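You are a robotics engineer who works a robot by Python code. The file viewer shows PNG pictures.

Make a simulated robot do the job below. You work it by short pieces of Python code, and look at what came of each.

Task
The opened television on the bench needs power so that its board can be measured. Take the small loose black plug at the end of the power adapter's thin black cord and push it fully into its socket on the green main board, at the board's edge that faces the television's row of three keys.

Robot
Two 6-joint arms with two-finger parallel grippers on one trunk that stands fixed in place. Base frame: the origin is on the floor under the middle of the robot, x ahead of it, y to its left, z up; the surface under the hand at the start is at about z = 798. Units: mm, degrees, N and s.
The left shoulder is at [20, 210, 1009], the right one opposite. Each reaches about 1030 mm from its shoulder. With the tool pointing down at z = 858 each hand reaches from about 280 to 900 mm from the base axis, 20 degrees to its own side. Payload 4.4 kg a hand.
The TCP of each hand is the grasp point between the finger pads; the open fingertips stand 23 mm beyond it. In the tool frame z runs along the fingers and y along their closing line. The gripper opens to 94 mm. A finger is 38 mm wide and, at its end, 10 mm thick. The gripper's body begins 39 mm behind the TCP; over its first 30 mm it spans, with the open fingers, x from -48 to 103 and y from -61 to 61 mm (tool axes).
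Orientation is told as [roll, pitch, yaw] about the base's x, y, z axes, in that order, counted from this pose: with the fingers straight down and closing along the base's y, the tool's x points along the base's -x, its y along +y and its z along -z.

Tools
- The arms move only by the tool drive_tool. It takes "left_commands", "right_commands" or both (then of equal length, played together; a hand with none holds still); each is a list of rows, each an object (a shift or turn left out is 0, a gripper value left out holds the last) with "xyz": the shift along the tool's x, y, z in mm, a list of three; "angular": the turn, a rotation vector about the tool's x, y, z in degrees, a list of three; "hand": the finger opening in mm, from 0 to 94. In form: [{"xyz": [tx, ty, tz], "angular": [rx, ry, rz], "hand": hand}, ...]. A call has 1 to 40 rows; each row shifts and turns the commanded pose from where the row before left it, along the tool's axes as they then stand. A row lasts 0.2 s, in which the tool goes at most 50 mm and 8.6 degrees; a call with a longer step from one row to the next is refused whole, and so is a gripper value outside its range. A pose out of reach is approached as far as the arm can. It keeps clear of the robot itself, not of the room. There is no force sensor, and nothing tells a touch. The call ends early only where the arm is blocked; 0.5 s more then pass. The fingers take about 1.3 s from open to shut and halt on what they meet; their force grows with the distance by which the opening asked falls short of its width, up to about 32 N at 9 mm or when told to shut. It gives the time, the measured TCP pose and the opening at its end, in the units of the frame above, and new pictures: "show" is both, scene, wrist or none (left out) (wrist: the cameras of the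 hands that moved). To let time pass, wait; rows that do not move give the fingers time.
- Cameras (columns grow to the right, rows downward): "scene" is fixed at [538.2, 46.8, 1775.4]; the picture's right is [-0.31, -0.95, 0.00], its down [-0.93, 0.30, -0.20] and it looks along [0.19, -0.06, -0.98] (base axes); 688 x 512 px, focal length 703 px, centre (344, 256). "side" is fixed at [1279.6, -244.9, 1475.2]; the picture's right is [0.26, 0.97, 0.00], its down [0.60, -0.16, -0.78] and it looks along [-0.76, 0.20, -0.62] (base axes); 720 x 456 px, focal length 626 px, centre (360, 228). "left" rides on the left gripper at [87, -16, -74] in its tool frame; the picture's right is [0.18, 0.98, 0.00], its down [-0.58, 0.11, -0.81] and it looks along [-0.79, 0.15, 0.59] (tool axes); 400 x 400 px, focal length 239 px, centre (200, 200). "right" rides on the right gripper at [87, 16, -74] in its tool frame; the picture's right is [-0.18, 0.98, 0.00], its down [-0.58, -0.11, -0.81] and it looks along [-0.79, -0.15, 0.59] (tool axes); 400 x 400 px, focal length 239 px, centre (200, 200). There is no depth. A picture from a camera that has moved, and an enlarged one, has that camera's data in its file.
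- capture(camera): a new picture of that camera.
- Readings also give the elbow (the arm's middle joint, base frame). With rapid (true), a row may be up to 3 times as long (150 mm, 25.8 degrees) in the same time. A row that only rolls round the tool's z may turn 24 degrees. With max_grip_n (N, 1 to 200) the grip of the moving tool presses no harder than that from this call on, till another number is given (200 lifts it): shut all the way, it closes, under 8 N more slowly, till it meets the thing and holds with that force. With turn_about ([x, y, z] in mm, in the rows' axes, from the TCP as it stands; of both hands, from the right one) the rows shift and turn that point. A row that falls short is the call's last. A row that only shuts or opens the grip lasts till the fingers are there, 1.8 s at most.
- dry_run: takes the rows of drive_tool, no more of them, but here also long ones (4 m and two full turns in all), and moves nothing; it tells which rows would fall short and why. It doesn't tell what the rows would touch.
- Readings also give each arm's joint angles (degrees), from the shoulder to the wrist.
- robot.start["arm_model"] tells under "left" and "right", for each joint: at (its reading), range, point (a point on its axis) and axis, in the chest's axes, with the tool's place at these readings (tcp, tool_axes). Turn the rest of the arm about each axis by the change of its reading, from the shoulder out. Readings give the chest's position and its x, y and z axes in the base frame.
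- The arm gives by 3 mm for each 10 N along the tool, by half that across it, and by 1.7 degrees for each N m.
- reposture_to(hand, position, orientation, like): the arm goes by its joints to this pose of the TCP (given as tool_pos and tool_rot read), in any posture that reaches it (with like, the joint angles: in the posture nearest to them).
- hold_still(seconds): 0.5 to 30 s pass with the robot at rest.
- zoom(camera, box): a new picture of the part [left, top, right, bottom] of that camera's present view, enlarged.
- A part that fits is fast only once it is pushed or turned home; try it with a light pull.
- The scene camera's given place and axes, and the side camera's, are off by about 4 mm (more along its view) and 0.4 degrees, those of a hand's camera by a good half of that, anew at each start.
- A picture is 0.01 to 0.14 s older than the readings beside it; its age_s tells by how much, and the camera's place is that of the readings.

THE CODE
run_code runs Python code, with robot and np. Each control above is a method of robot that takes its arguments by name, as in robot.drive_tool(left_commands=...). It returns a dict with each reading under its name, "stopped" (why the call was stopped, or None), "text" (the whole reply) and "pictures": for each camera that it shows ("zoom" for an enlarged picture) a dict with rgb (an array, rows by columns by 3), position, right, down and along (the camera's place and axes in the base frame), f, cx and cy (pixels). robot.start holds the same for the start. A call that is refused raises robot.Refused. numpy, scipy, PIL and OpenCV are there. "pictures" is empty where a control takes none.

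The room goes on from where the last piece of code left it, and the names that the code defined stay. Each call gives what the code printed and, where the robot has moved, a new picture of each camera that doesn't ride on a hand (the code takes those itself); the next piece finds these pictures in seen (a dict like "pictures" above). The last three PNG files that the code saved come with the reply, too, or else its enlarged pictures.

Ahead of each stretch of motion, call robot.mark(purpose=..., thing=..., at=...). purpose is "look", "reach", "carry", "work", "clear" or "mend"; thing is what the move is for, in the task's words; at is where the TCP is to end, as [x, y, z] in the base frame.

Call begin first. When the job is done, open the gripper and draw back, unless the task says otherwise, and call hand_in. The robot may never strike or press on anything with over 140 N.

Request:
begin()

```text
The code runs in /workdir/runs/start0.
time_s: 0.0
left_tool_pos: [589.1, 257.2, 1094.2]
left_tool_rot: [0.0, 0.0, 0.0]
left_opening: 94.0
left_joint angles: [-11.0, 23.3, 0.0, 100.7, -22.4, 61.9, 22.6]
left_elbow: [239.5, 310.2, 1415.9]
right_tool_pos: [596.8, -315.4, 1146.7]
right_tool_rot: [0.1, -0.1, 0.1]
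right_opening: 93.7
right_joint angles: [-7.4, 21.2, 0.0, 92.5, -21.1, 70.2, 15.2]
right_elbow: [224.1, -326.6, 1414.3]
chest position: [-1.3, 1.1, 1007.6]
chest axes: [[1.0, 0.0, 0.0], [0.0, 1.0, 0.0], [0.0, 0.0, 1.0]]
at 0 s; pictures: scene, side
```

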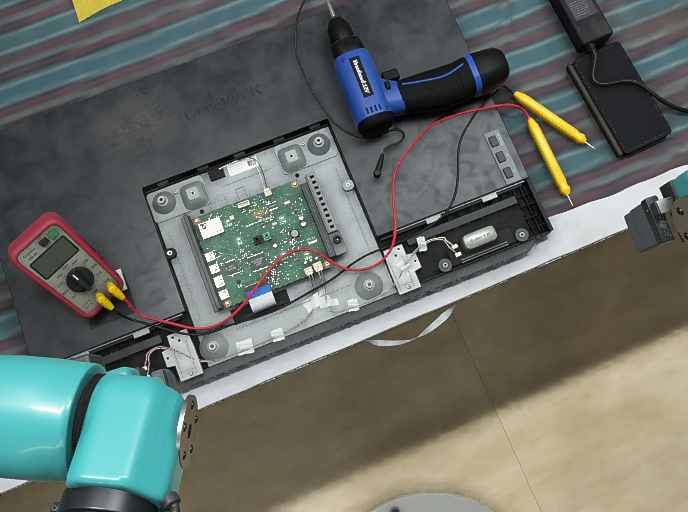

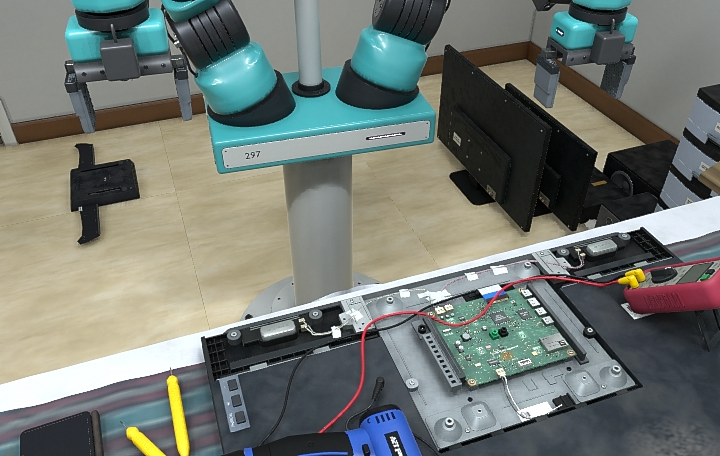

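```python
from PIL import Image
import json
print(robot.start.keys())
print(robot.start["arm_model"])
def save(p,name):
    Image.fromarray(np.asarray(p['rgb']).astype('uint8')).save(name)
def info(p):
    return {k:(np.round(v,4).tolist() if k!='rgb' else np.shape(v)) for k,v in p.items()}
z1=robot.zoom(camera="scene",box=[280,100,440,260])['pictures']
print(z1.keys())
z1=z1['zoom'];save(z1,'z1.png');print(info(z1))
z2=robot.zoom(camera="side",box=[340,280,520,440])['pictures']['zoom'];save(z2,'z2.png');print(info(z2))
z3=robot.zoom(camera="scene",box=[250,0,688,300])['pictures']['zoom'];save(z3,'z3.png');print(info(z3))
```

```text
dict_keys(['stopped', 'text', 'time_s', 'left_tool_pos', 'left_tool_rot', 'left_opening', 'left_joint angles', 'left_elbow', 'right_tool_pos', 'right_tool_rot', 'right_opening', 'right_joint angles', 'right_elbow', 'chest position', 'chest axes', 'pictures', 'arm_model'])
{'left': {'at': [-10.98, 23.25, 0.0, 100.73, -22.41, 61.9, 22.65], 'range': [[-129.0, 129.0], [-84.0, 118.0], [0.0, 0.0], [2.0, 147.0], [-164.0, 164.0], [-115.0, 115.0], [-172.0, 172.0]], 'point': [[20.0, 148.4, -167.7], [20.0, 209.6, 0.0], [74.4, 243.9, 124.7], [238.2, 311.6, 402.9], [357.2, 278.9, 380.5], [589.4, 258.4, 261.9], [589.4, 258.4, 191.9]], 'axis': [[0.0, 0.3429, 0.9394], [0.1904, 0.9222, -0.3366], [0.0, 0.0, 0.0], [0.1904, 0.9222, -0.3366], [-0.814, 0.34, 0.4709], [0.3852, 0.9228, -0.0004], [0.0001, 0.0004, 1.0]], 'slides': [False, False, False, False, False, False, False], 'tcp': [589.4, 258.3, 84.9], 'tool_axes': [[-1.0, 0.0001, 0.0001], [0.0001, 1.0, -0.0004], [-0.0001, -0.0004, -1.0]]}, 'right': {'at': [-7.41, 21.17, 0.0, 92.51, -21.1, 70.23, 15.22], 'range': [[-129.0, 129.0], [-84.0, 118.0], [0.0, 0.0], [2.0, 147.0], [-164.0, 164.0], [-115.0, 115.0], [-172.0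, 172.0]], 'point': [[20.0, -148.4, -167.7], [20.0, -209.6, 0.0], [70.2, -248.3, 125.1], [225.4, -329.0, 404.8], [349.4, -310.4, 400.9], [596.8, -315.8, 316.0], [596.8, -315.7, 246.0]], 'axis': [[0.0, 0.3429, -0.9394], [-0.129, 0.9315, 0.34], [0.0, 0.0, 0.0], [-0.129, 0.9315, 0.34], [0.9081, 0.2487, -0.3368], [-0.2638, 0.9646, 0.0011], [0.0012, 0.0014, -1.0]], 'slides': [False, False, False, False, False, False, False], 'tcp': [597.0, -315.6, 139.0], 'tool_axes': [[-1.0, -0.0013, -0.0012], [-0.0013, 1.0, 0.0014], [0.0012, 0.0014, -1.0]]}}
dict_keys(['zoom'])
{'position': [538.2, 46.8, 1775.4], 'right': [-0.3054, -0.9522, 0.0], 'down': [-0.9332, 0.2993, -0.1988], 'along': [0.1893, -0.0607, -0.98], 'f': 2250.7, 'cx': 292.8, 'cy': 499.2, 'age_s': 0.073, 'rgb': (512, 688, 3)}
{'position': [1279.6, -244.9, 1475.2], 'right': [0.2613, 0.9653, 0.0], 'down': [0.601, -0.1627, -0.7825], 'along': [-0.7554, 0.2045, -0.6226], 'f': 1785.3, 'cx': 160.5, 'cy': -148.2, 'age_s': 0.081, 'rgb': (456, 720, 3)}
{'position': [538.2, 46.8, 1775.4], 'right': [-0.3054, -0.9522, 0.0], 'down': [-0.9332, 0.2993, -0.1988], 'along': [0.1893, -0.0607, -0.98], 'f': 1104.8, 'cx': 147.7, 'cy': 402.1, 'age_s': 0.073, 'rgb': (512, 688, 3)}
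at 0 s; pictures: z1.png, z2.png, z3.png
```

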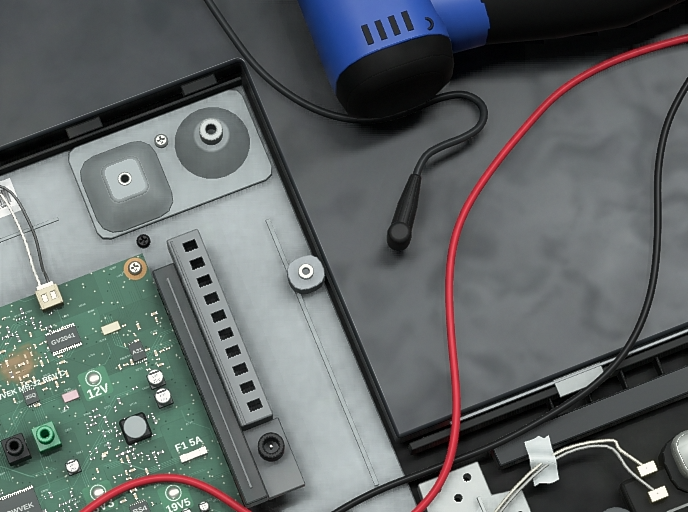

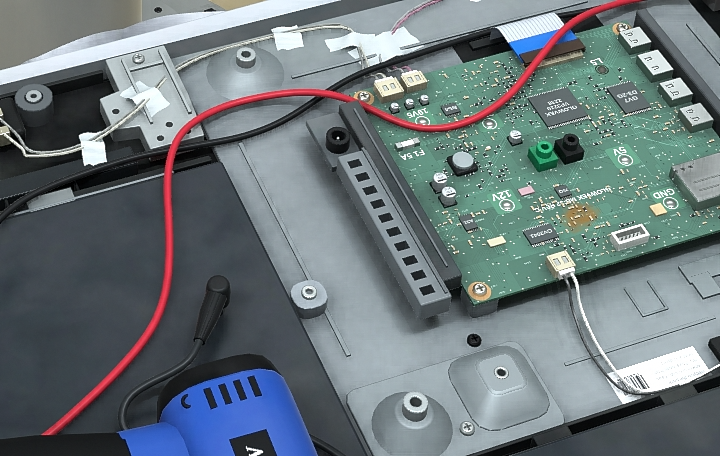

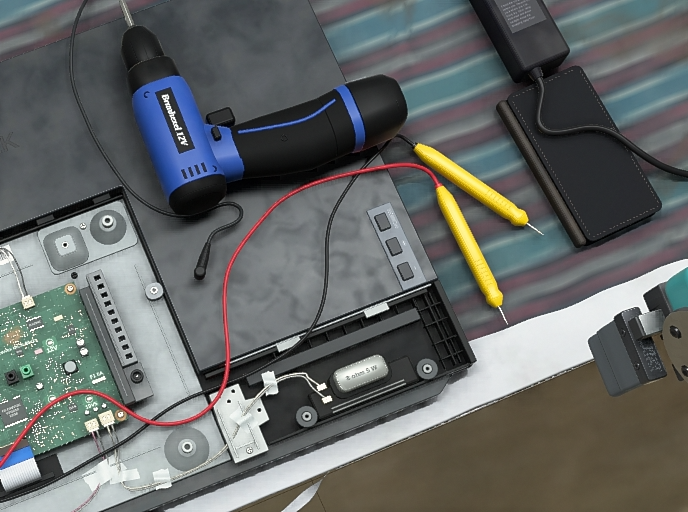

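```python
def Z(cam,box,name):
    p=robot.zoom(camera=cam,box=box)['pictures']['zoom'];save(p,name);print(name,info(p));return p
a1=Z("scene",[350,120,420,190],'z1.png')
a2=Z("side",[350,360,410,420],'z2.png')
a3=Z("scene",[300,205,370,275],'z3.png')
```

```text
z1.png {'position': [538.2, 46.8, 1775.4], 'right': [-0.3054, -0.9522, 0.0], 'down': [-0.9332, 0.2993, -0.1988], 'along': [0.1893, -0.0607, -0.98], 'f': 5144.5, 'cx': 44.1, 'cy': 994.7, 'age_s': 0.073, 'rgb': (512, 688, 3)}
z2.png {'position': [1279.6, -244.9, 1475.2], 'right': [0.2613, 0.9653, 0.0], 'down': [0.601, -0.1627, -0.7825], 'along': [-0.7554, 0.2045, -0.6226], 'f': 4760.8, 'cx': 208.0, 'cy': -1003.2, 'age_s': 0.081, 'rgb': (456, 720, 3)}
z3.png {'position': [538.2, 46.8, 1775.4], 'right': [-0.3054, -0.9522, 0.0], 'down': [-0.9332, 0.2993, -0.1988], 'along': [0.1893, -0.0607, -0.98], 'f': 5144.5, 'cx': 409.8, 'cy': 373.0, 'age_s': 0.073, 'rgb': (512, 688, 3)}
at 0 s; pictures: z1.png, z2.png, z3.png
```

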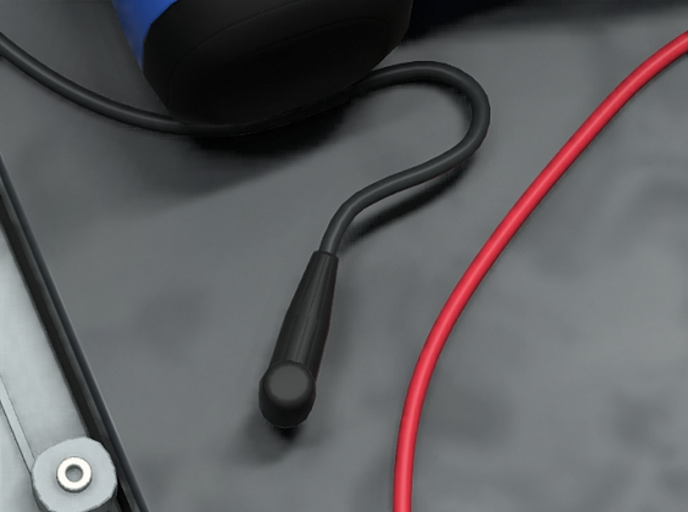

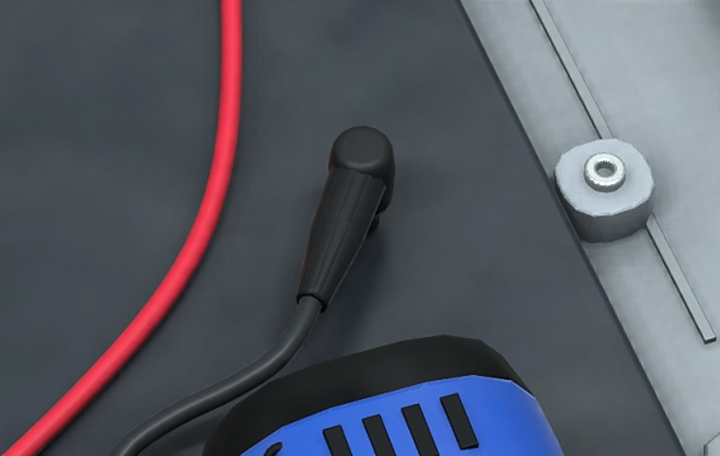

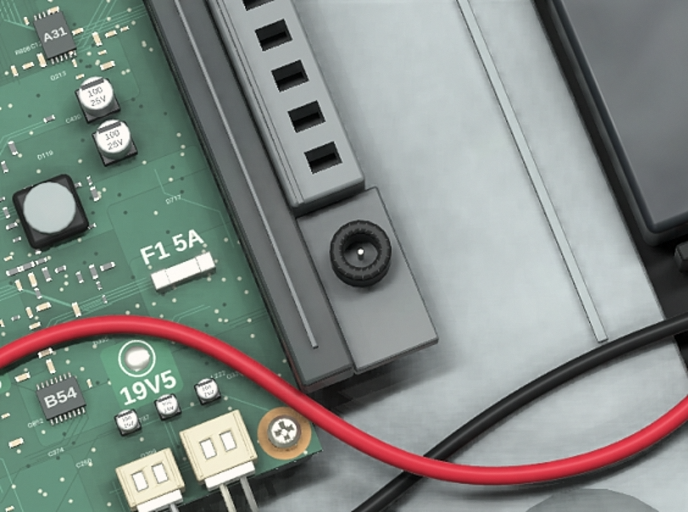

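```python
a4=Z("side",[395,300,455,360],'z1.png')
r=robot.capture(camera="right")['pictures']; print(r.keys()); save(r['right'],'z2.png'); print(info(r['right']))
l=robot.capture(camera="left")['pictures']; save(l['left'],'z3.png'); print(info(l['left']))
```

```text
z1.png {'position': [1279.6, -244.9, 1475.2], 'right': [0.2613, 0.9653, 0.0], 'down': [0.601, -0.1627, -0.7825], 'along': [-0.7554, 0.2045, -0.6226], 'f': 4760.8, 'cx': -134.0, 'cy': -547.2, 'age_s': 0.081, 'rgb': (456, 720, 3)}
dict_keys(['right'])
{'position': [509.3, -299.8, 1222.6], 'right': [0.1828, 0.9831, 0.0019], 'down': [0.5794, -0.1093, 0.8077], 'along': [0.7942, -0.1465, -0.5896], 'f': 238.7, 'cx': 200.0, 'cy': 200.0, 'age_s': 0.078, 'rgb': (400, 400, 3)}
{'position': [500.7, 243.1, 1167.5], 'right': [-0.1832, 0.983, 0.0001], 'down': [0.5824, 0.1084, 0.8056], 'along': [0.792, 0.1476, -0.5924], 'f': 238.7, 'cx': 200.0, 'cy': 200.0, 'age_s': 0.092, 'rgb': (400, 400, 3)}
at 0 s; pictures: z1.png, z2.png, z3.png
```

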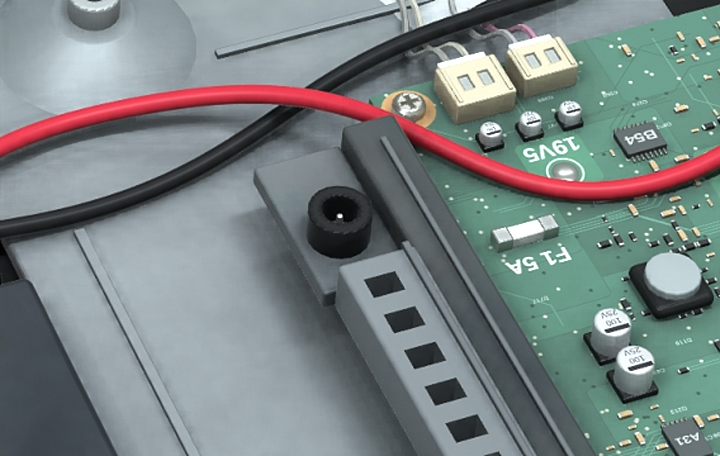

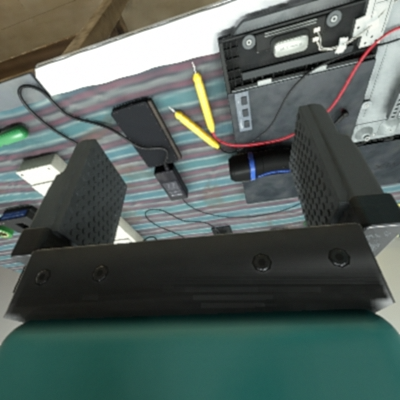

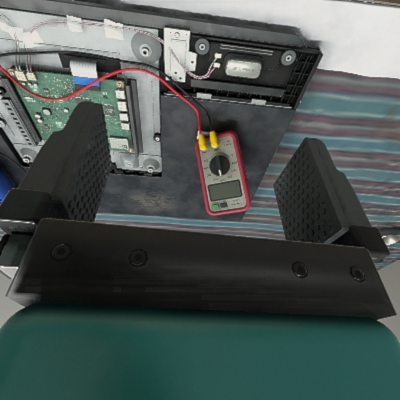

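```python
def ray(p,u,v):
    d=np.array(p['along'])+np.array(p['right'])*(u-p['cx'])/p['f']+np.array(p['down'])*(v-p['cy'])/p['f']
    return np.array(p['position'],float),d/np.linalg.norm(d)
def tri(*obs):
    A=np.zeros((3,3));b=np.zeros(3);rs=[ray(*o) for o in obs]
    for o,d in rs:
        M=np.eye(3)-np.outer(d,d);A+=M;b+=M@o
    x=np.linalg.solve(A,b)
    return np.round(x,1),[round(float(np.linalg.norm(np.cross(x-o,d))),2) for o,d in rs]
def proj(p,X):
    d=np.array(X,float)-np.array(p['position']);z=d@np.array(p['along'])
    return np.array([p['cx']+p['f']*(d@np.array(p['right']))/z,p['cy']+p['f']*(d@np.array(p['down']))/z])
def onz(p,u,v,z):
    o,d=ray(p,u,v);return np.round(o+d*(z-o[2])/d[2],1)
print('plug top',tri((a1,288,384),(a2,360,148)))
print('boot end',tri((a1,326,254),(a2,312,298)))
print('boss',tri((a1,73,473),(a2,605,169)))
print('socket top',tri((a3,360,251),(a4,339,207)))
print('pin',tri((a3,360.5,252),(a4,339,215)))
print('plate corner',tri((a3,438,341),(a4,254,168)))
print('plate corner2',tri((a3,375,187),(a4,326,292)))
print('plate corner3',tri((a3,354,371),(a4,337,147)))
print('rail corner',tri((a3,363,180),(a4,338,266)))
print('rail corner',tri((a3,299,205),(a4,404,248)))
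print('screw',tri((a3,284,431),(a4,408,102)))
print('wall corner',tri((a3,304,387),(a4,392,117)))
print('red above wall',tri((a3,300,400),(a4,400,122)))
print('19V5',tri((a3,136,356),(a4,566,172)))
print('cord bend',tri((a1,350,205),(a2,280,362)))
```

```text
plug top (array([814.8, -91.9, 847.3]), [1.57, 1.57])
boot end (array([ 838.3, -107.1,  844. ]), [1.24, 1.24])
boss (array([815.9, -49.5, 829.1]), [1.36, 1.36])
socket top (array([742.7, -10.7, 842.5]), [1.57, 1.57])
pin (array([742.9, -10.7, 840.7]), [1.48, 1.48])
plate corner (array([723.4, -19.7, 835.2]), [1.54, 1.54])
plate corner2 (array([755.1, -17.3, 835.6]), [1.36, 1.36])
plate corner3 (array([722.7,  -3.3, 835.3]), [1.77, 1.77])
rail corner (array([755.5, -15.4, 842.2]), [1.6, 1.6])
rail corner (array([754.5,  -2.6, 842.2]), [1.67, 1.67])
screw (array([715.8,  12.8, 835.8]), [1.57, 1.57])
wall corner (array([721.9,   7. , 839.6]), [1.44, 1.44])
red above wall (array([720.5,   8.8, 836.5]), [0.97, 0.97])
19V5 (array([738.2,  34.9, 834.1]), [1.39, 1.39])
cord bend (array([ 847. , -114.8,  841.8]), [1.17, 1.17])
at 0 s; pictures: none, as the robot has not moved
```

```python
import cv2
def enh(p,name,g=0.55,crop=None,s=1):
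    im=np.asarray(p['rgb']).astype(float)/255
    if crop: im=im[crop[1]:crop[3],crop[0]:crop[2]]
    im=(np.clip(im,0,1)**g*255).astype('uint8')
    if s!=1: im=cv2.resize(im,None,fx=s,fy=s,interpolation=cv2.INTER_CUBIC)
    Image.fromarray(im).save(name)
def stretch(p,name,crop,s,hi=130):
    im=np.asarray(p['rgb']).astype(float)[crop[1]:crop[3],crop[0]:crop[2]]
    im=(np.clip(im/hi,0,1)**0.8*255).astype('uint8')
    im=cv2.resize(im,None,fx=s,fy=s,interpolation=cv2.INTER_CUBIC)
    Image.fromarray(im).save(name)
stretch(a1,'z1.png',[200,220,420,460],4)
stretch(a2,'z2.png',[240,100,460,340],4)
f1=Z("side",[50,20,210,150],'z3.png')
```

```text
z3.png {'position': [1279.6, -244.9, 1475.2], 'right': [0.2613, 0.9653, 0.0], 'down': [0.601, -0.1627, -0.7825], 'along': [-0.7554, 0.2045, -0.6226], 'f': 2197.3, 'cx': 1166.8, 'cy': 729.6, 'age_s': 0.081, 'rgb': (456, 720, 3)}
at 0 s; pictures: z1.png, z2.png, z3.png
```

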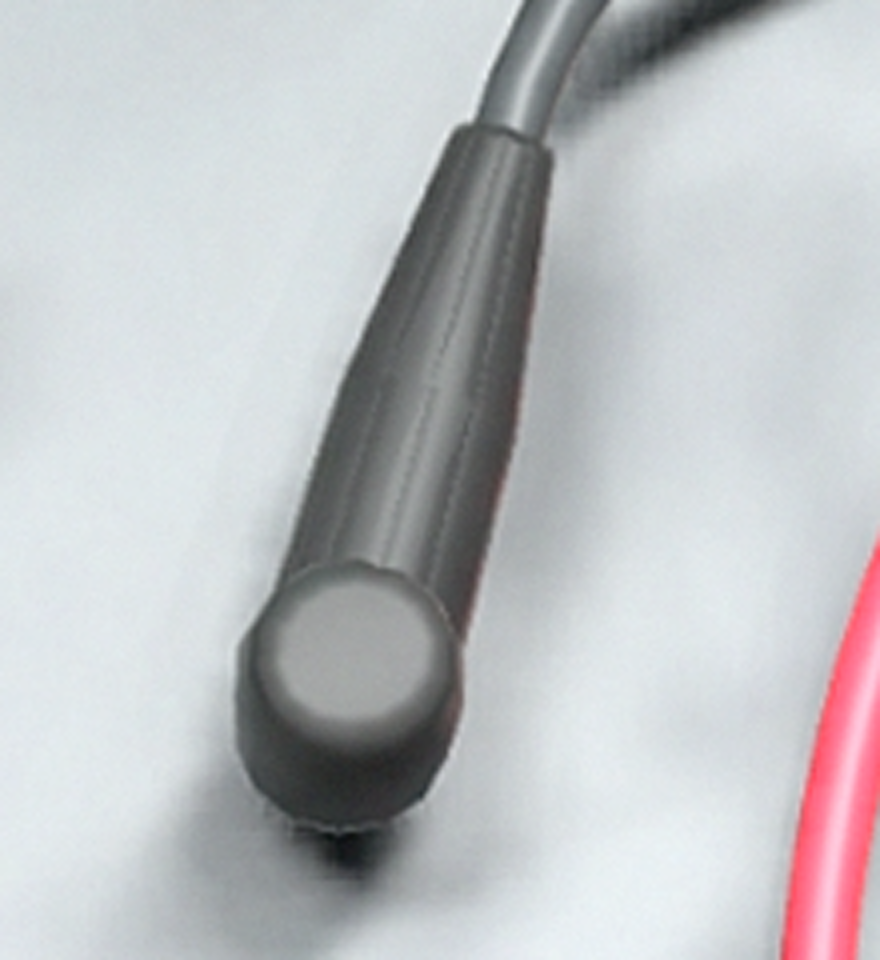

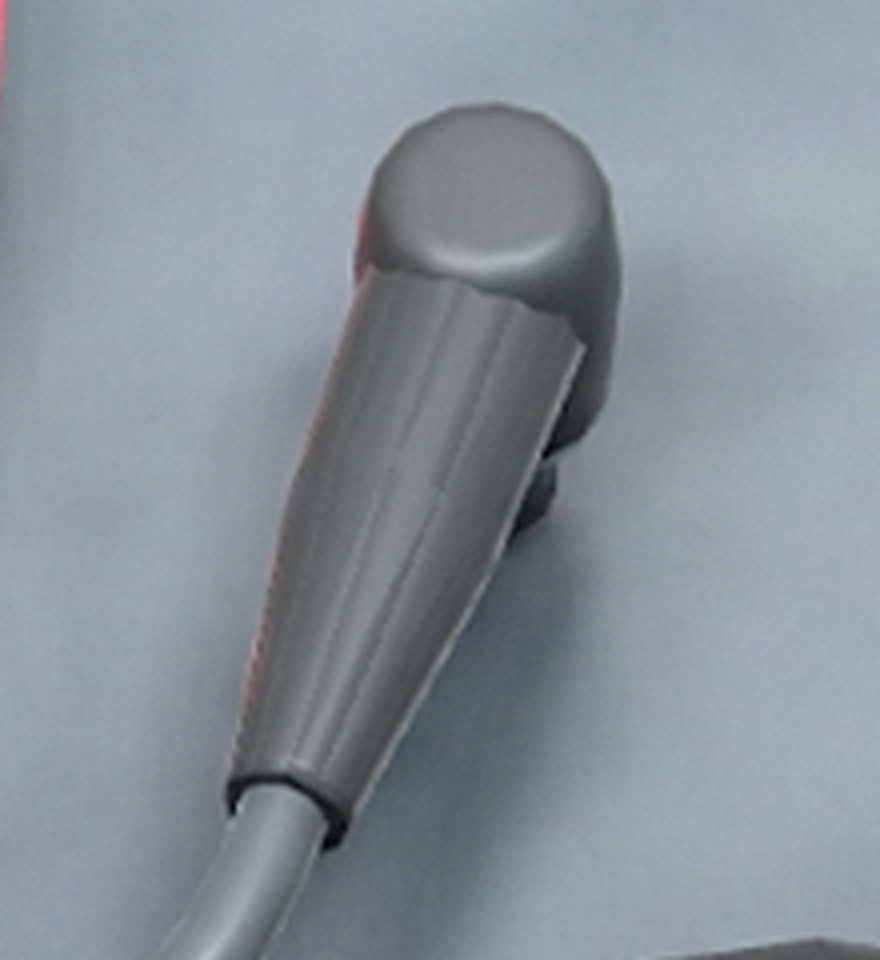

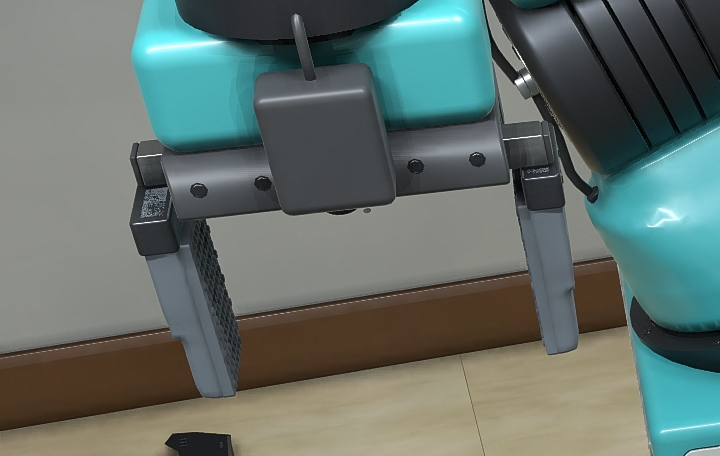

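```python
print(proj(r['right'],[814.8,-91.9,847]),proj(r['right'],[742.7,-10.7,842]),proj(l['left'],[742.7,-10.7,842]))
b1=Z("right",[320,85,380,145],'z1.png')
b2=Z("right",[270,90,400,220],'z2.png')
b3=Z("right",[20,120,150,250],'z3.png')
enh(b1,'z1.png',0.6,s=2);enh(b2,'z2.png',0.5,s=2);enh(b3,'z3.png',0.5,s=2)
```

```text
[342.85863655 117.93010491] [411.89554412  67.61113813] [-2.12285217 97.65386768]
z1.png {'position': [509.3, -299.8, 1222.6], 'right': [0.1828, 0.9831, 0.0019], 'down': [0.5794, -0.1093, 0.8077], 'along': [0.7942, -0.1465, -0.5896], 'f': 1591.3, 'cx': -800.0, 'cy': 766.7, 'age_s': 0.078, 'rgb': (400, 400, 3)}
z2.png {'position': [509.3, -299.8, 1222.6], 'right': [0.1828, 0.9831, 0.0019], 'down': [0.5794, -0.1093, 0.8077], 'along': [0.7942, -0.1465, -0.5896], 'f': 734.4, 'cx': -215.4, 'cy': 338.5, 'age_s': 0.078, 'rgb': (400, 400, 3)}
z3.png {'position': [509.3, -299.8, 1222.6], 'right': [0.1828, 0.9831, 0.0019], 'down': [0.5794, -0.1093, 0.8077], 'along': [0.7942, -0.1465, -0.5896], 'f': 734.4, 'cx': 553.8, 'cy': 246.2, 'age_s': 0.078, 'rgb': (400, 400, 3)}
at 0 s; pictures: z1.png, z2.png, z3.png
```

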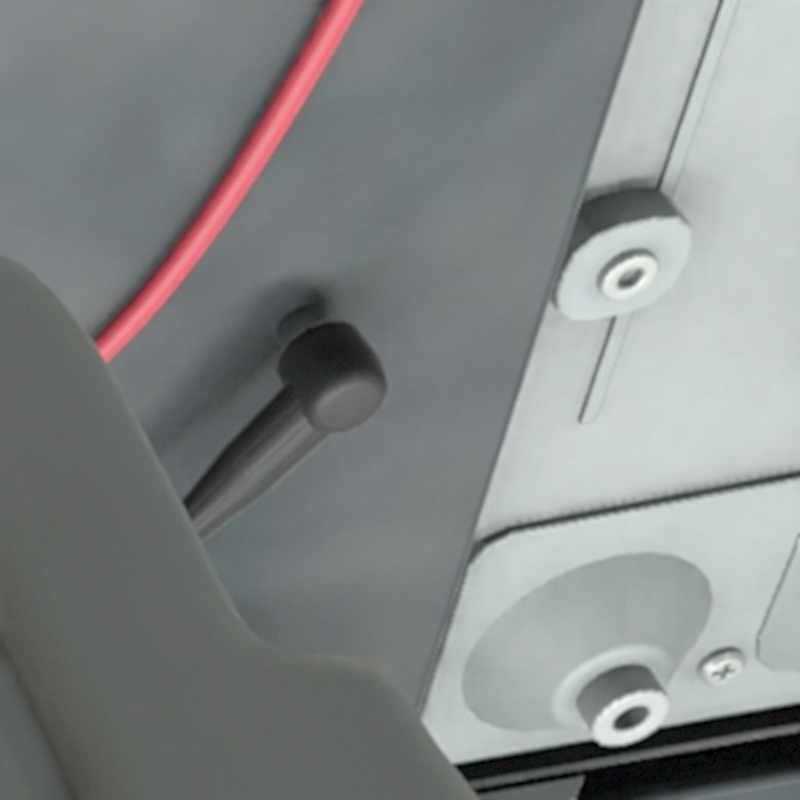

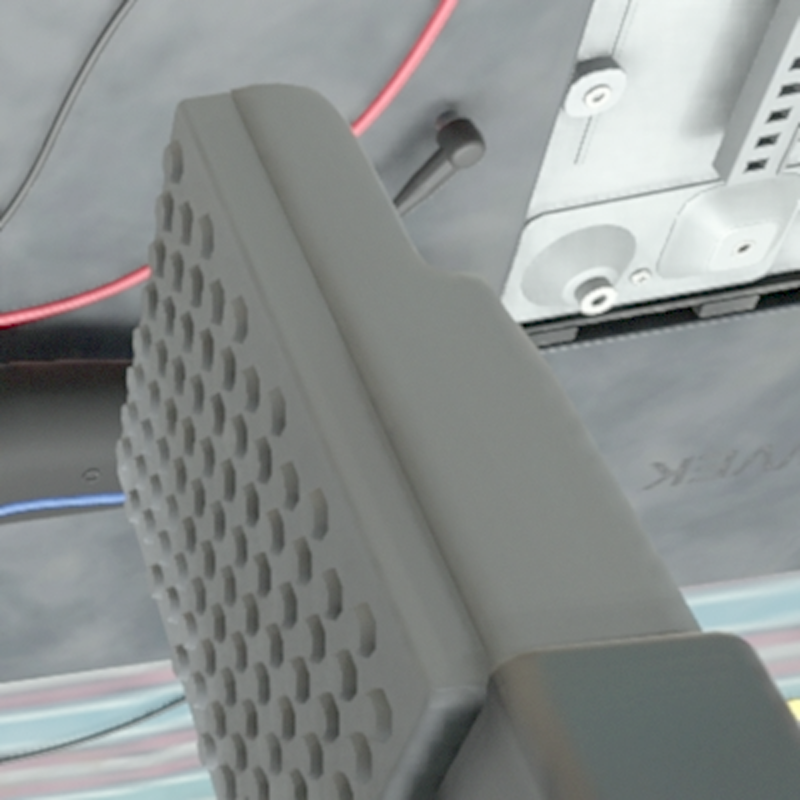

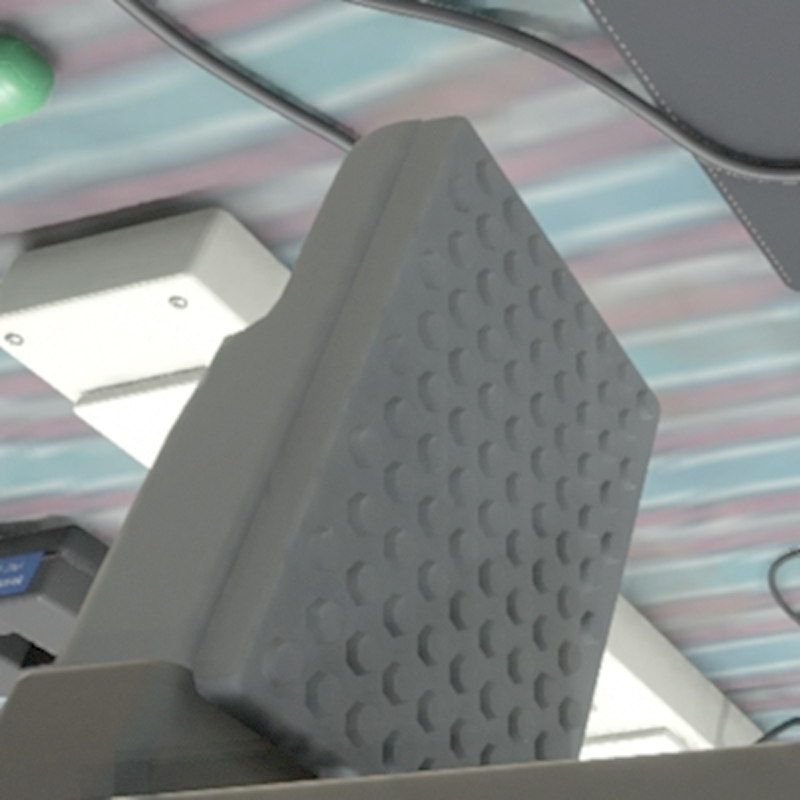

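```python
print('plug top',tri((a1,287.6,383.5),(a2,361.5,146.5),(b1,172.5,199)))
print('plug top s+h',tri((a1,287.6,383.5),(b1,172.5,199)))
print('plug top side+h',tri((a2,361.5,146.5),(b1,172.5,199)))
print('boss',tri((a1,73,473),(a2,605,169),(b1,315,138.5)))
print('boss',tri((a1,73,473),(b1,315,138.5)),tri((a2,605,169),(b1,315,138.5)))
print('boss2',tri((z1,211,129),(z2,413,403),(b1,315.5,358)))
print('tip',tri((a1,285,428),(a2,368,226),(b1,150,163)))
# finger corners in tool frame as seen by the right camera
from scipy.spatial.transform import Rotation as Rot
R0=np.diag([-1.,1,-1])
def Rtool(rot): return Rot.from_euler('xyz',rot,degrees=True).as_matrix()@R0
Rr=Rtool(robot.start['right_tool_rot']);Pr=np.array(robot.start['right_tool_pos'])
Pc=np.array(b2['position'])-Rr@np.array([87,16,-74])
print(Pc)
for X,p in [([19,47,23],b2),([-19,47,23],b2),([19,-47,23],b3),([-19,-47,23],b3),([19,57,23],b2),([19,-57,23],b3)]:
    print(X,proj(p,Pc+Rr@np.array(X))*2)
for X in [[-19,47,23],[-19,-47,23],[19,-47,23],[-19,57,23],[-19,-57,23]]:
    print(X,proj(f1,Pr+Rr@np.array(X)))
# neighbours
print('drill vent',tri((z1,407,22),(z2,209,397)))
for uv in [(455,240),(475,190),(520,130)]:
    print([onz(z1,*uv,z) .tolist() for z in (826,)], [proj(z2,onz(z1,*uv,z)).round().tolist() for z in (824,830,836)])
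```

```text
plug top (array([812.8, -90.1, 845.8]), [2.97, 2.44, 3.74])
plug top s+h (array([813.3, -88.8, 845.5]), [3.12, 3.12])
plug top side+h (array([810.7, -89.8, 844.4]), [2.51, 2.51])
boss (array([814. , -47.8, 827.7]), [2.82, 2.49, 3.94])
boss (array([813.7, -46.6, 828.7]), [3.16, 3.16]) (array([812. , -47.1, 826.2]), [2.75, 2.75])
boss2 (array([885.8, -27.2, 837.7]), [2.58, 3.04, 4.16])
tip (array([812.8, -89.3, 826.1]), [1.01, 2.19, 3.01])
[ 596.45663742 -315.51872832 1148.72414377]
[19, 47, 23] [162.03801477  96.08691039]
[-19, 47, 23] [106.71970918 461.10638995]
[19, -47, 23] [506.5064294  103.58993249]
[-19, -47, 23] [694.98901043 396.3096159 ]
[19, 57, 23] [307.76632047  72.63929557]
[19, -57, 23] [395.60451061 121.43399828]
[-19, 47, 23] [564.60731133 360.44185076]
[-19, -47, 23] [261.71676371 399.22315572]
[19, -47, 23] [267.29951616 343.28525862]
[-19, 57, 23] [595.87348279 356.43861283]
[-19, -57, 23] [228.50598654 403.47537583]
drill vent (array([ 891.6, -118.9,  882.4]), [1.55, 1.55])
[[810.8, -115.7, 826.0]] [[165.0, 323.0], [166.0, 311.0], [168.0, 298.0]]
[[830.0, -131.5, 826.0]] [[141.0, 366.0], [143.0, 354.0], [144.0, 341.0]]
[[850.4, -159.6, 826.0]] [[89.0, 422.0], [90.0, 408.0], [92.0, 395.0]]
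at 0 s; pictures: none, as the robot has not moved
```

```python
from scipy.optimize import least_squares
# nominal mount (tool frame)
C0=np.array([87,16,-74.])
Rc_w=np.array([b2['right'],b2['down'],b2['along']]).T
M0=Rr.T@Rc_w
print(M0.T)
al=np.array([-87,-16,74-9.]);print(al/np.linalg.norm(al))
def projT(p,X,m):
    M=Rot.from_rotvec(np.radians(m[3:6])).as_matrix()@M0
    d=M.T@(np.array(X,float)-C0-m[:3])
    return np.array([p['cx']+p['f']*d[0]/d[2],p['cy']+p['f']*d[1]/d[2]])
def res(q):
    m=q[:6];d,zt,w,tip,th=q[6:11];h=46.9
    obs=[(b2,[w,h+d,tip],(175,99)),(b2,[-w,h+d,tip],(119,462)),(b2,[w,h+d,zt],(432,690)),(b2,[w,h+d+th,tip],(231,89)),(b2,[w,h+d+th,zt],(490,680)),
         (b3,[w,-h-d,tip],(466,114)),(b3,[-w,-h-d,tip],(662,408)),(b3,[w,-h-d,zt],(238,700)),(b3,[w,-h-d-th,tip],(421,120)),(b3,[w,-h-d-th,zt],(190,695))]
    rr=[(projT(p,X,m)*2-np.array(uv))/4 for p,X,uv in obs]
    return np.concatenate(rr+[m[:3]/2.3,m[3:]/0.25,[(d-0.7)/0.7,(w-19)/0.5,(tip-23)/0.3]])
s=least_squares(res,[0,0,0,0,0,0,0.7,-23,19,23,4]);print(s.x.round(2),s.fun.round(1));mount=s.x[:6]
```

```text
[[-1.84518589e-01  9.82780714e-01  1.37318390e-04]
 [-5.80617173e-01 -1.08902974e-01 -8.06879161e-01]
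 [-7.92912845e-01 -1.48917154e-01  5.90725784e-01]]
[-0.79254828 -0.14575601  0.59213377]
[ -1.37   1.15   2.45  -0.19  -0.13   0.17   1.49 -29.04  18.79  22.96
   3.2 ] [-0.2 -0.9 -0.6  0.3 -0.4  0.7 -2.3 -0.3  2.4  1.4 -1.2  0.9 -0.3  0.
  0.2 -2.8  1.   0.9  0.3 -0.3 -0.6  0.5  1.1 -0.8 -0.5  0.7  1.1 -0.4
 -0.1]
at 0 s; pictures: none, as the robot has not moved
```

```python
from scipy.spatial.transform import Slerp
cmdP=np.array([596.8,-315.5,1148.0]);cmdR=Rtool([0,0,0]);cmdH=94.
log=[]
def rows_path(Ps,Rs,Hs,P=None,R=None):
    P=cmdP.copy() if P is None else P;R=cmdR.copy() if R is None else R
    rows=[]
    for p,r_,h in zip(Ps,Rs,Hs):
        row={"xyz":(R.T@(p-P)).tolist(),"angular":np.degrees(Rot.from_matrix(R.T@r_).as_rotvec()).tolist()}
        if h is not None: row["hand"]=float(h)
        rows.append(row);P=p;R=r_
    return rows
def plan(P1,rot1=None,h1=None,n=10,via=None):
    P1=np.array(P1,float);R1=cmdR if rot1 is None else Rtool(rot1)
    t=np.arange(1,n+1)/n;s=0.5-0.5*np.cos(np.pi*t)
    if via is None: Ps=[cmdP+(P1-cmdP)*a for a in s]
    else:
        from math import comb
        cp=[cmdP]+[np.array(v,float) for v in via]+[P1];k=len(cp)-1
        Ps=[sum(comb(k,i)*a**i*(1-a)**(k-i)*cp[i] for i in range(k+1)) for a in s]
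    sl=Slerp([0,1],Rot.from_matrix([cmdR,R1]));Rs=[sl(min(a,1)).as_matrix() for a in s]
    Hs=[None if h1 is None else cmdH+(h1-cmdH)*a for a in s]
    return rows_path(Ps,Rs,Hs),P1,R1,h1
def go(pl,**kw):
    global cmdP,cmdR,cmdH,last
    rows,P1,R1,h1=pl
    o=robot.drive_tool(right_commands=rows,**kw);last=o
    cmdP=P1;cmdR=R1
    if h1 is not None: cmdH=h1
    log.append((cmdP.copy(),cmdR.copy(),o['right_tool_pos'],o['right_tool_rot']))
    print('t',o['time_s'],'stopped',o['stopped'],'cmd',cmdP.round(2),'read',o['right_tool_pos'],o['right_tool_rot'],'open',o['right_opening'],o['right_joint angles'])
    return o
pl=plan([819.7,-93.9,925],[0,0,-33],32,n=16,via=[[800,-113,1020]])
print(max(np.linalg.norm(x['xyz']) for x in pl[0]))
d=robot.dry_run(right_commands=pl[0]);print(d['text'])
```

```text
42.9603627468702
every row is in reach
at 0 s; pictures: scene, side
```

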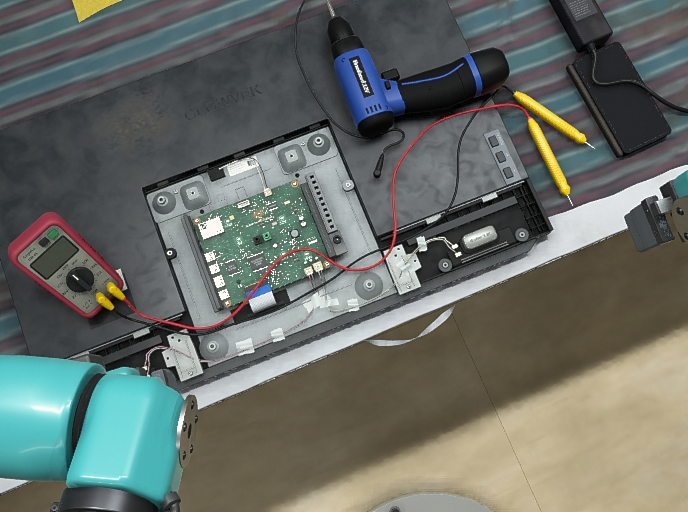

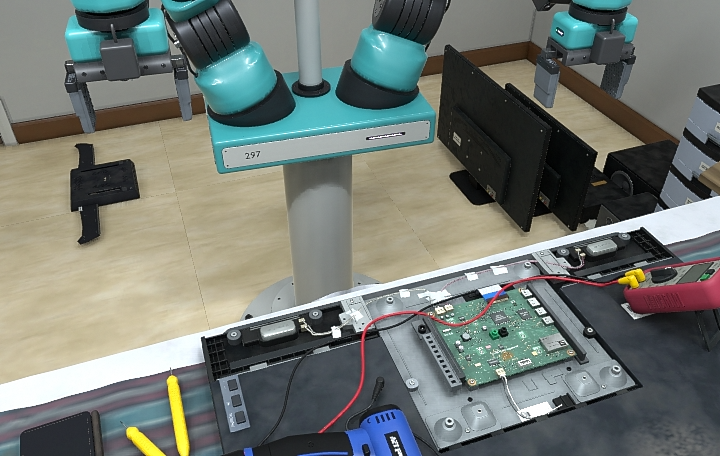

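```python
robot.mark(purpose="reach",thing="small black plug",at=[819.7,-93.9,859])
o=go(pl,show="wrist")
w1=o['pictures']['right'];print(info(w1))
enh(w1,'z1.png',0.7,s=2)
uv=proj(w1,[813,-89.5,838]);print(uv,proj(w1,[741,-8.5,841]))
def ZB(cam,uv,h,name,g=0.6,s=2):
    p=robot.zoom(camera=cam,box=[int(uv[0]-h),int(uv[1]-h),int(uv[0]-h)+2*h,int(uv[1]-h)+2*h])['pictures']['zoom'];enh(p,name,g,s=s);return p
c1=ZB('right',uv+[0,10],40,'z2.png')
```

```text
t 4.0 stopped None cmd [819.7 -93.9 925. ] read [818.9, -92.9, 926.2] [0.1, -0.1, -32.9] open 32.7 [-14.8, 66.7, 0.0, 48.5, -20.6, 71.1, 55.5]
{'position': [755.1, -31.4, 1000.5], 'right': [0.6878, 0.7259, 0.0021], 'down': [0.4281, -0.4079, 0.8065], 'along': [0.5863, -0.5537, -0.5912], 'f': 238.7, 'cx': 200.0, 'cy': 200.0, 'age_s': 0.082, 'rgb': (400, 400, 3)}
[196.03740322  78.47635726] [ 221.44620855 -268.65965582]
at 4 s; pictures: scene, side, z1.png, z2.png
```

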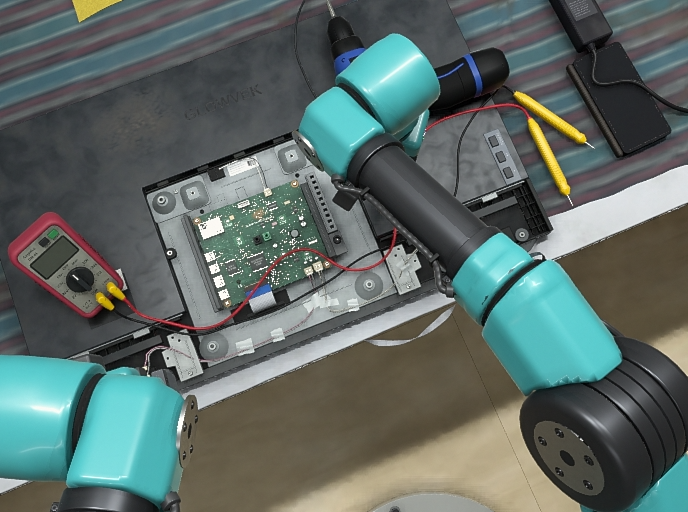

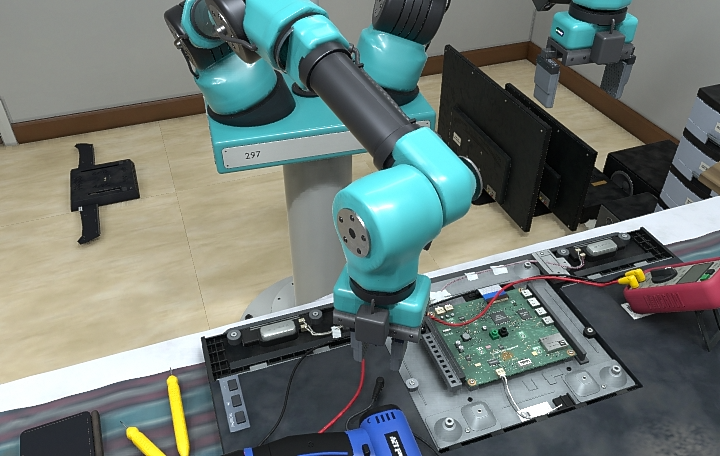

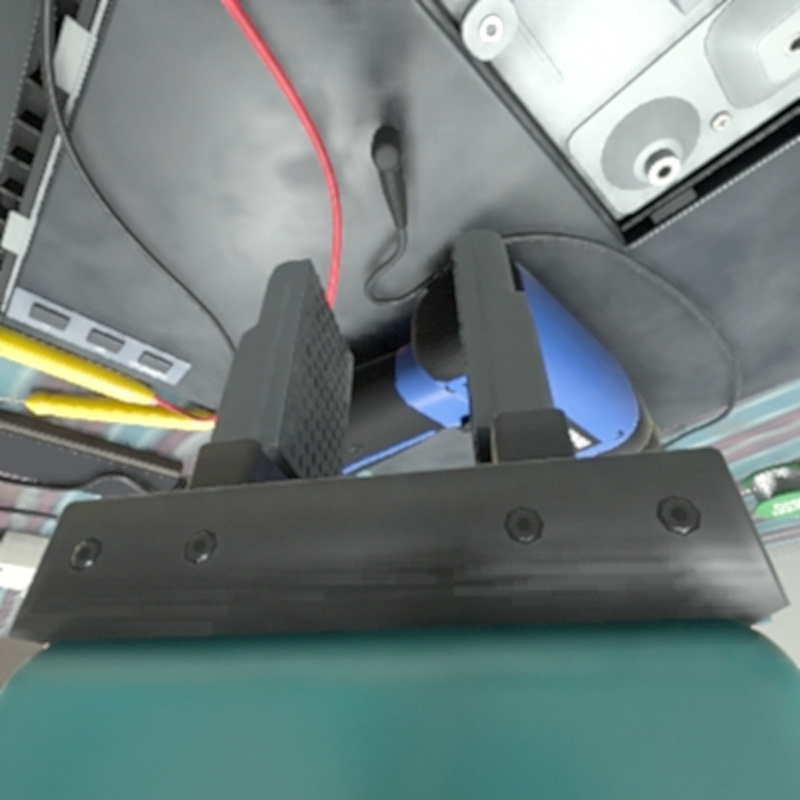

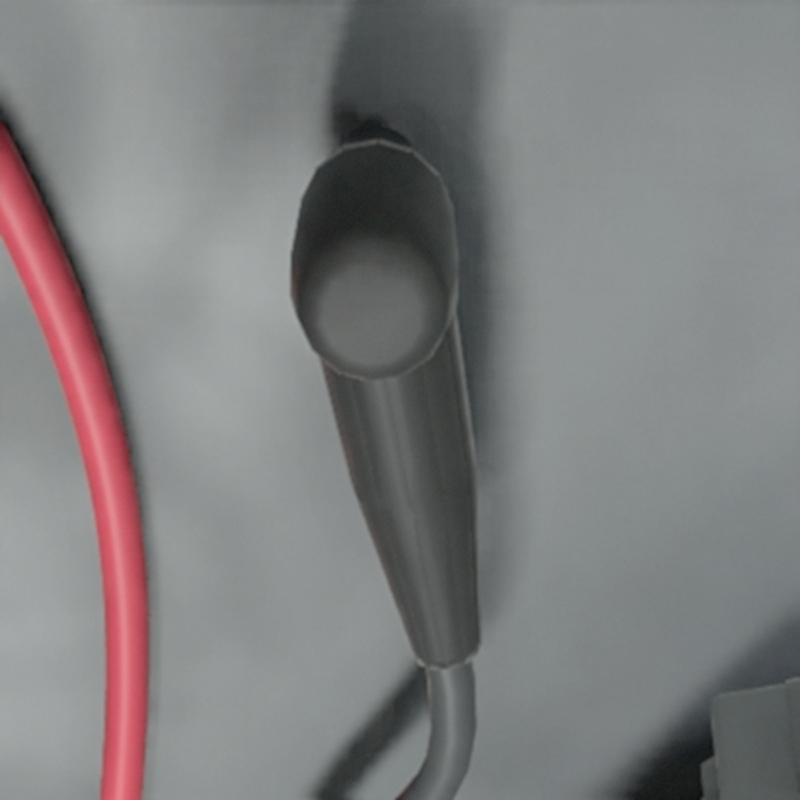

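```python
c2=ZB('right',[315,60],60,'z1.png',0.9)
c3=ZB('right',[200,180],75,'z2.png',0.5)
c4=robot.zoom(camera='side',box=[330,335,430,420])['pictures']['zoom'];enh(c4,'z3.png',0.6,s=2)
print(info(c1));print(info(c2));print(info(c3));print(info(c4))
```

```text
{'position': [755.1, -31.4, 1000.5], 'right': [0.6878, 0.7259, 0.0021], 'down': [0.4281, -0.4079, 0.8065], 'along': [0.5863, -0.5537, -0.5912], 'f': 1193.5, 'cx': 220.0, 'cy': 760.0, 'age_s': 0.082, 'rgb': (400, 400, 3)}
{'position': [755.1, -31.4, 1000.5], 'right': [0.6878, 0.7259, 0.0021], 'down': [0.4281, -0.4079, 0.8065], 'along': [0.5863, -0.5537, -0.5912], 'f': 795.6, 'cx': -183.3, 'cy': 666.7, 'age_s': 0.082, 'rgb': (400, 400, 3)}
{'position': [755.1, -31.4, 1000.5], 'right': [0.6878, 0.7259, 0.0021], 'down': [0.4281, -0.4079, 0.8065], 'along': [0.5863, -0.5537, -0.5912], 'f': 636.5, 'cx': 200.0, 'cy': 253.3, 'age_s': 0.082, 'rgb': (400, 400, 3)}
{'position': [1279.6, -244.9, 1475.2], 'right': [0.2613, 0.9653, 0.0], 'down': [0.601, -0.1627, -0.7825], 'along': [-0.7554, 0.2045, -0.6226], 'f': 3360.6, 'cx': 252.7, 'cy': -574.0, 'age_s': 0.085, 'rgb': (456, 720, 3)}
at 4 s; pictures: z1.png, z2.png, z3.png
```

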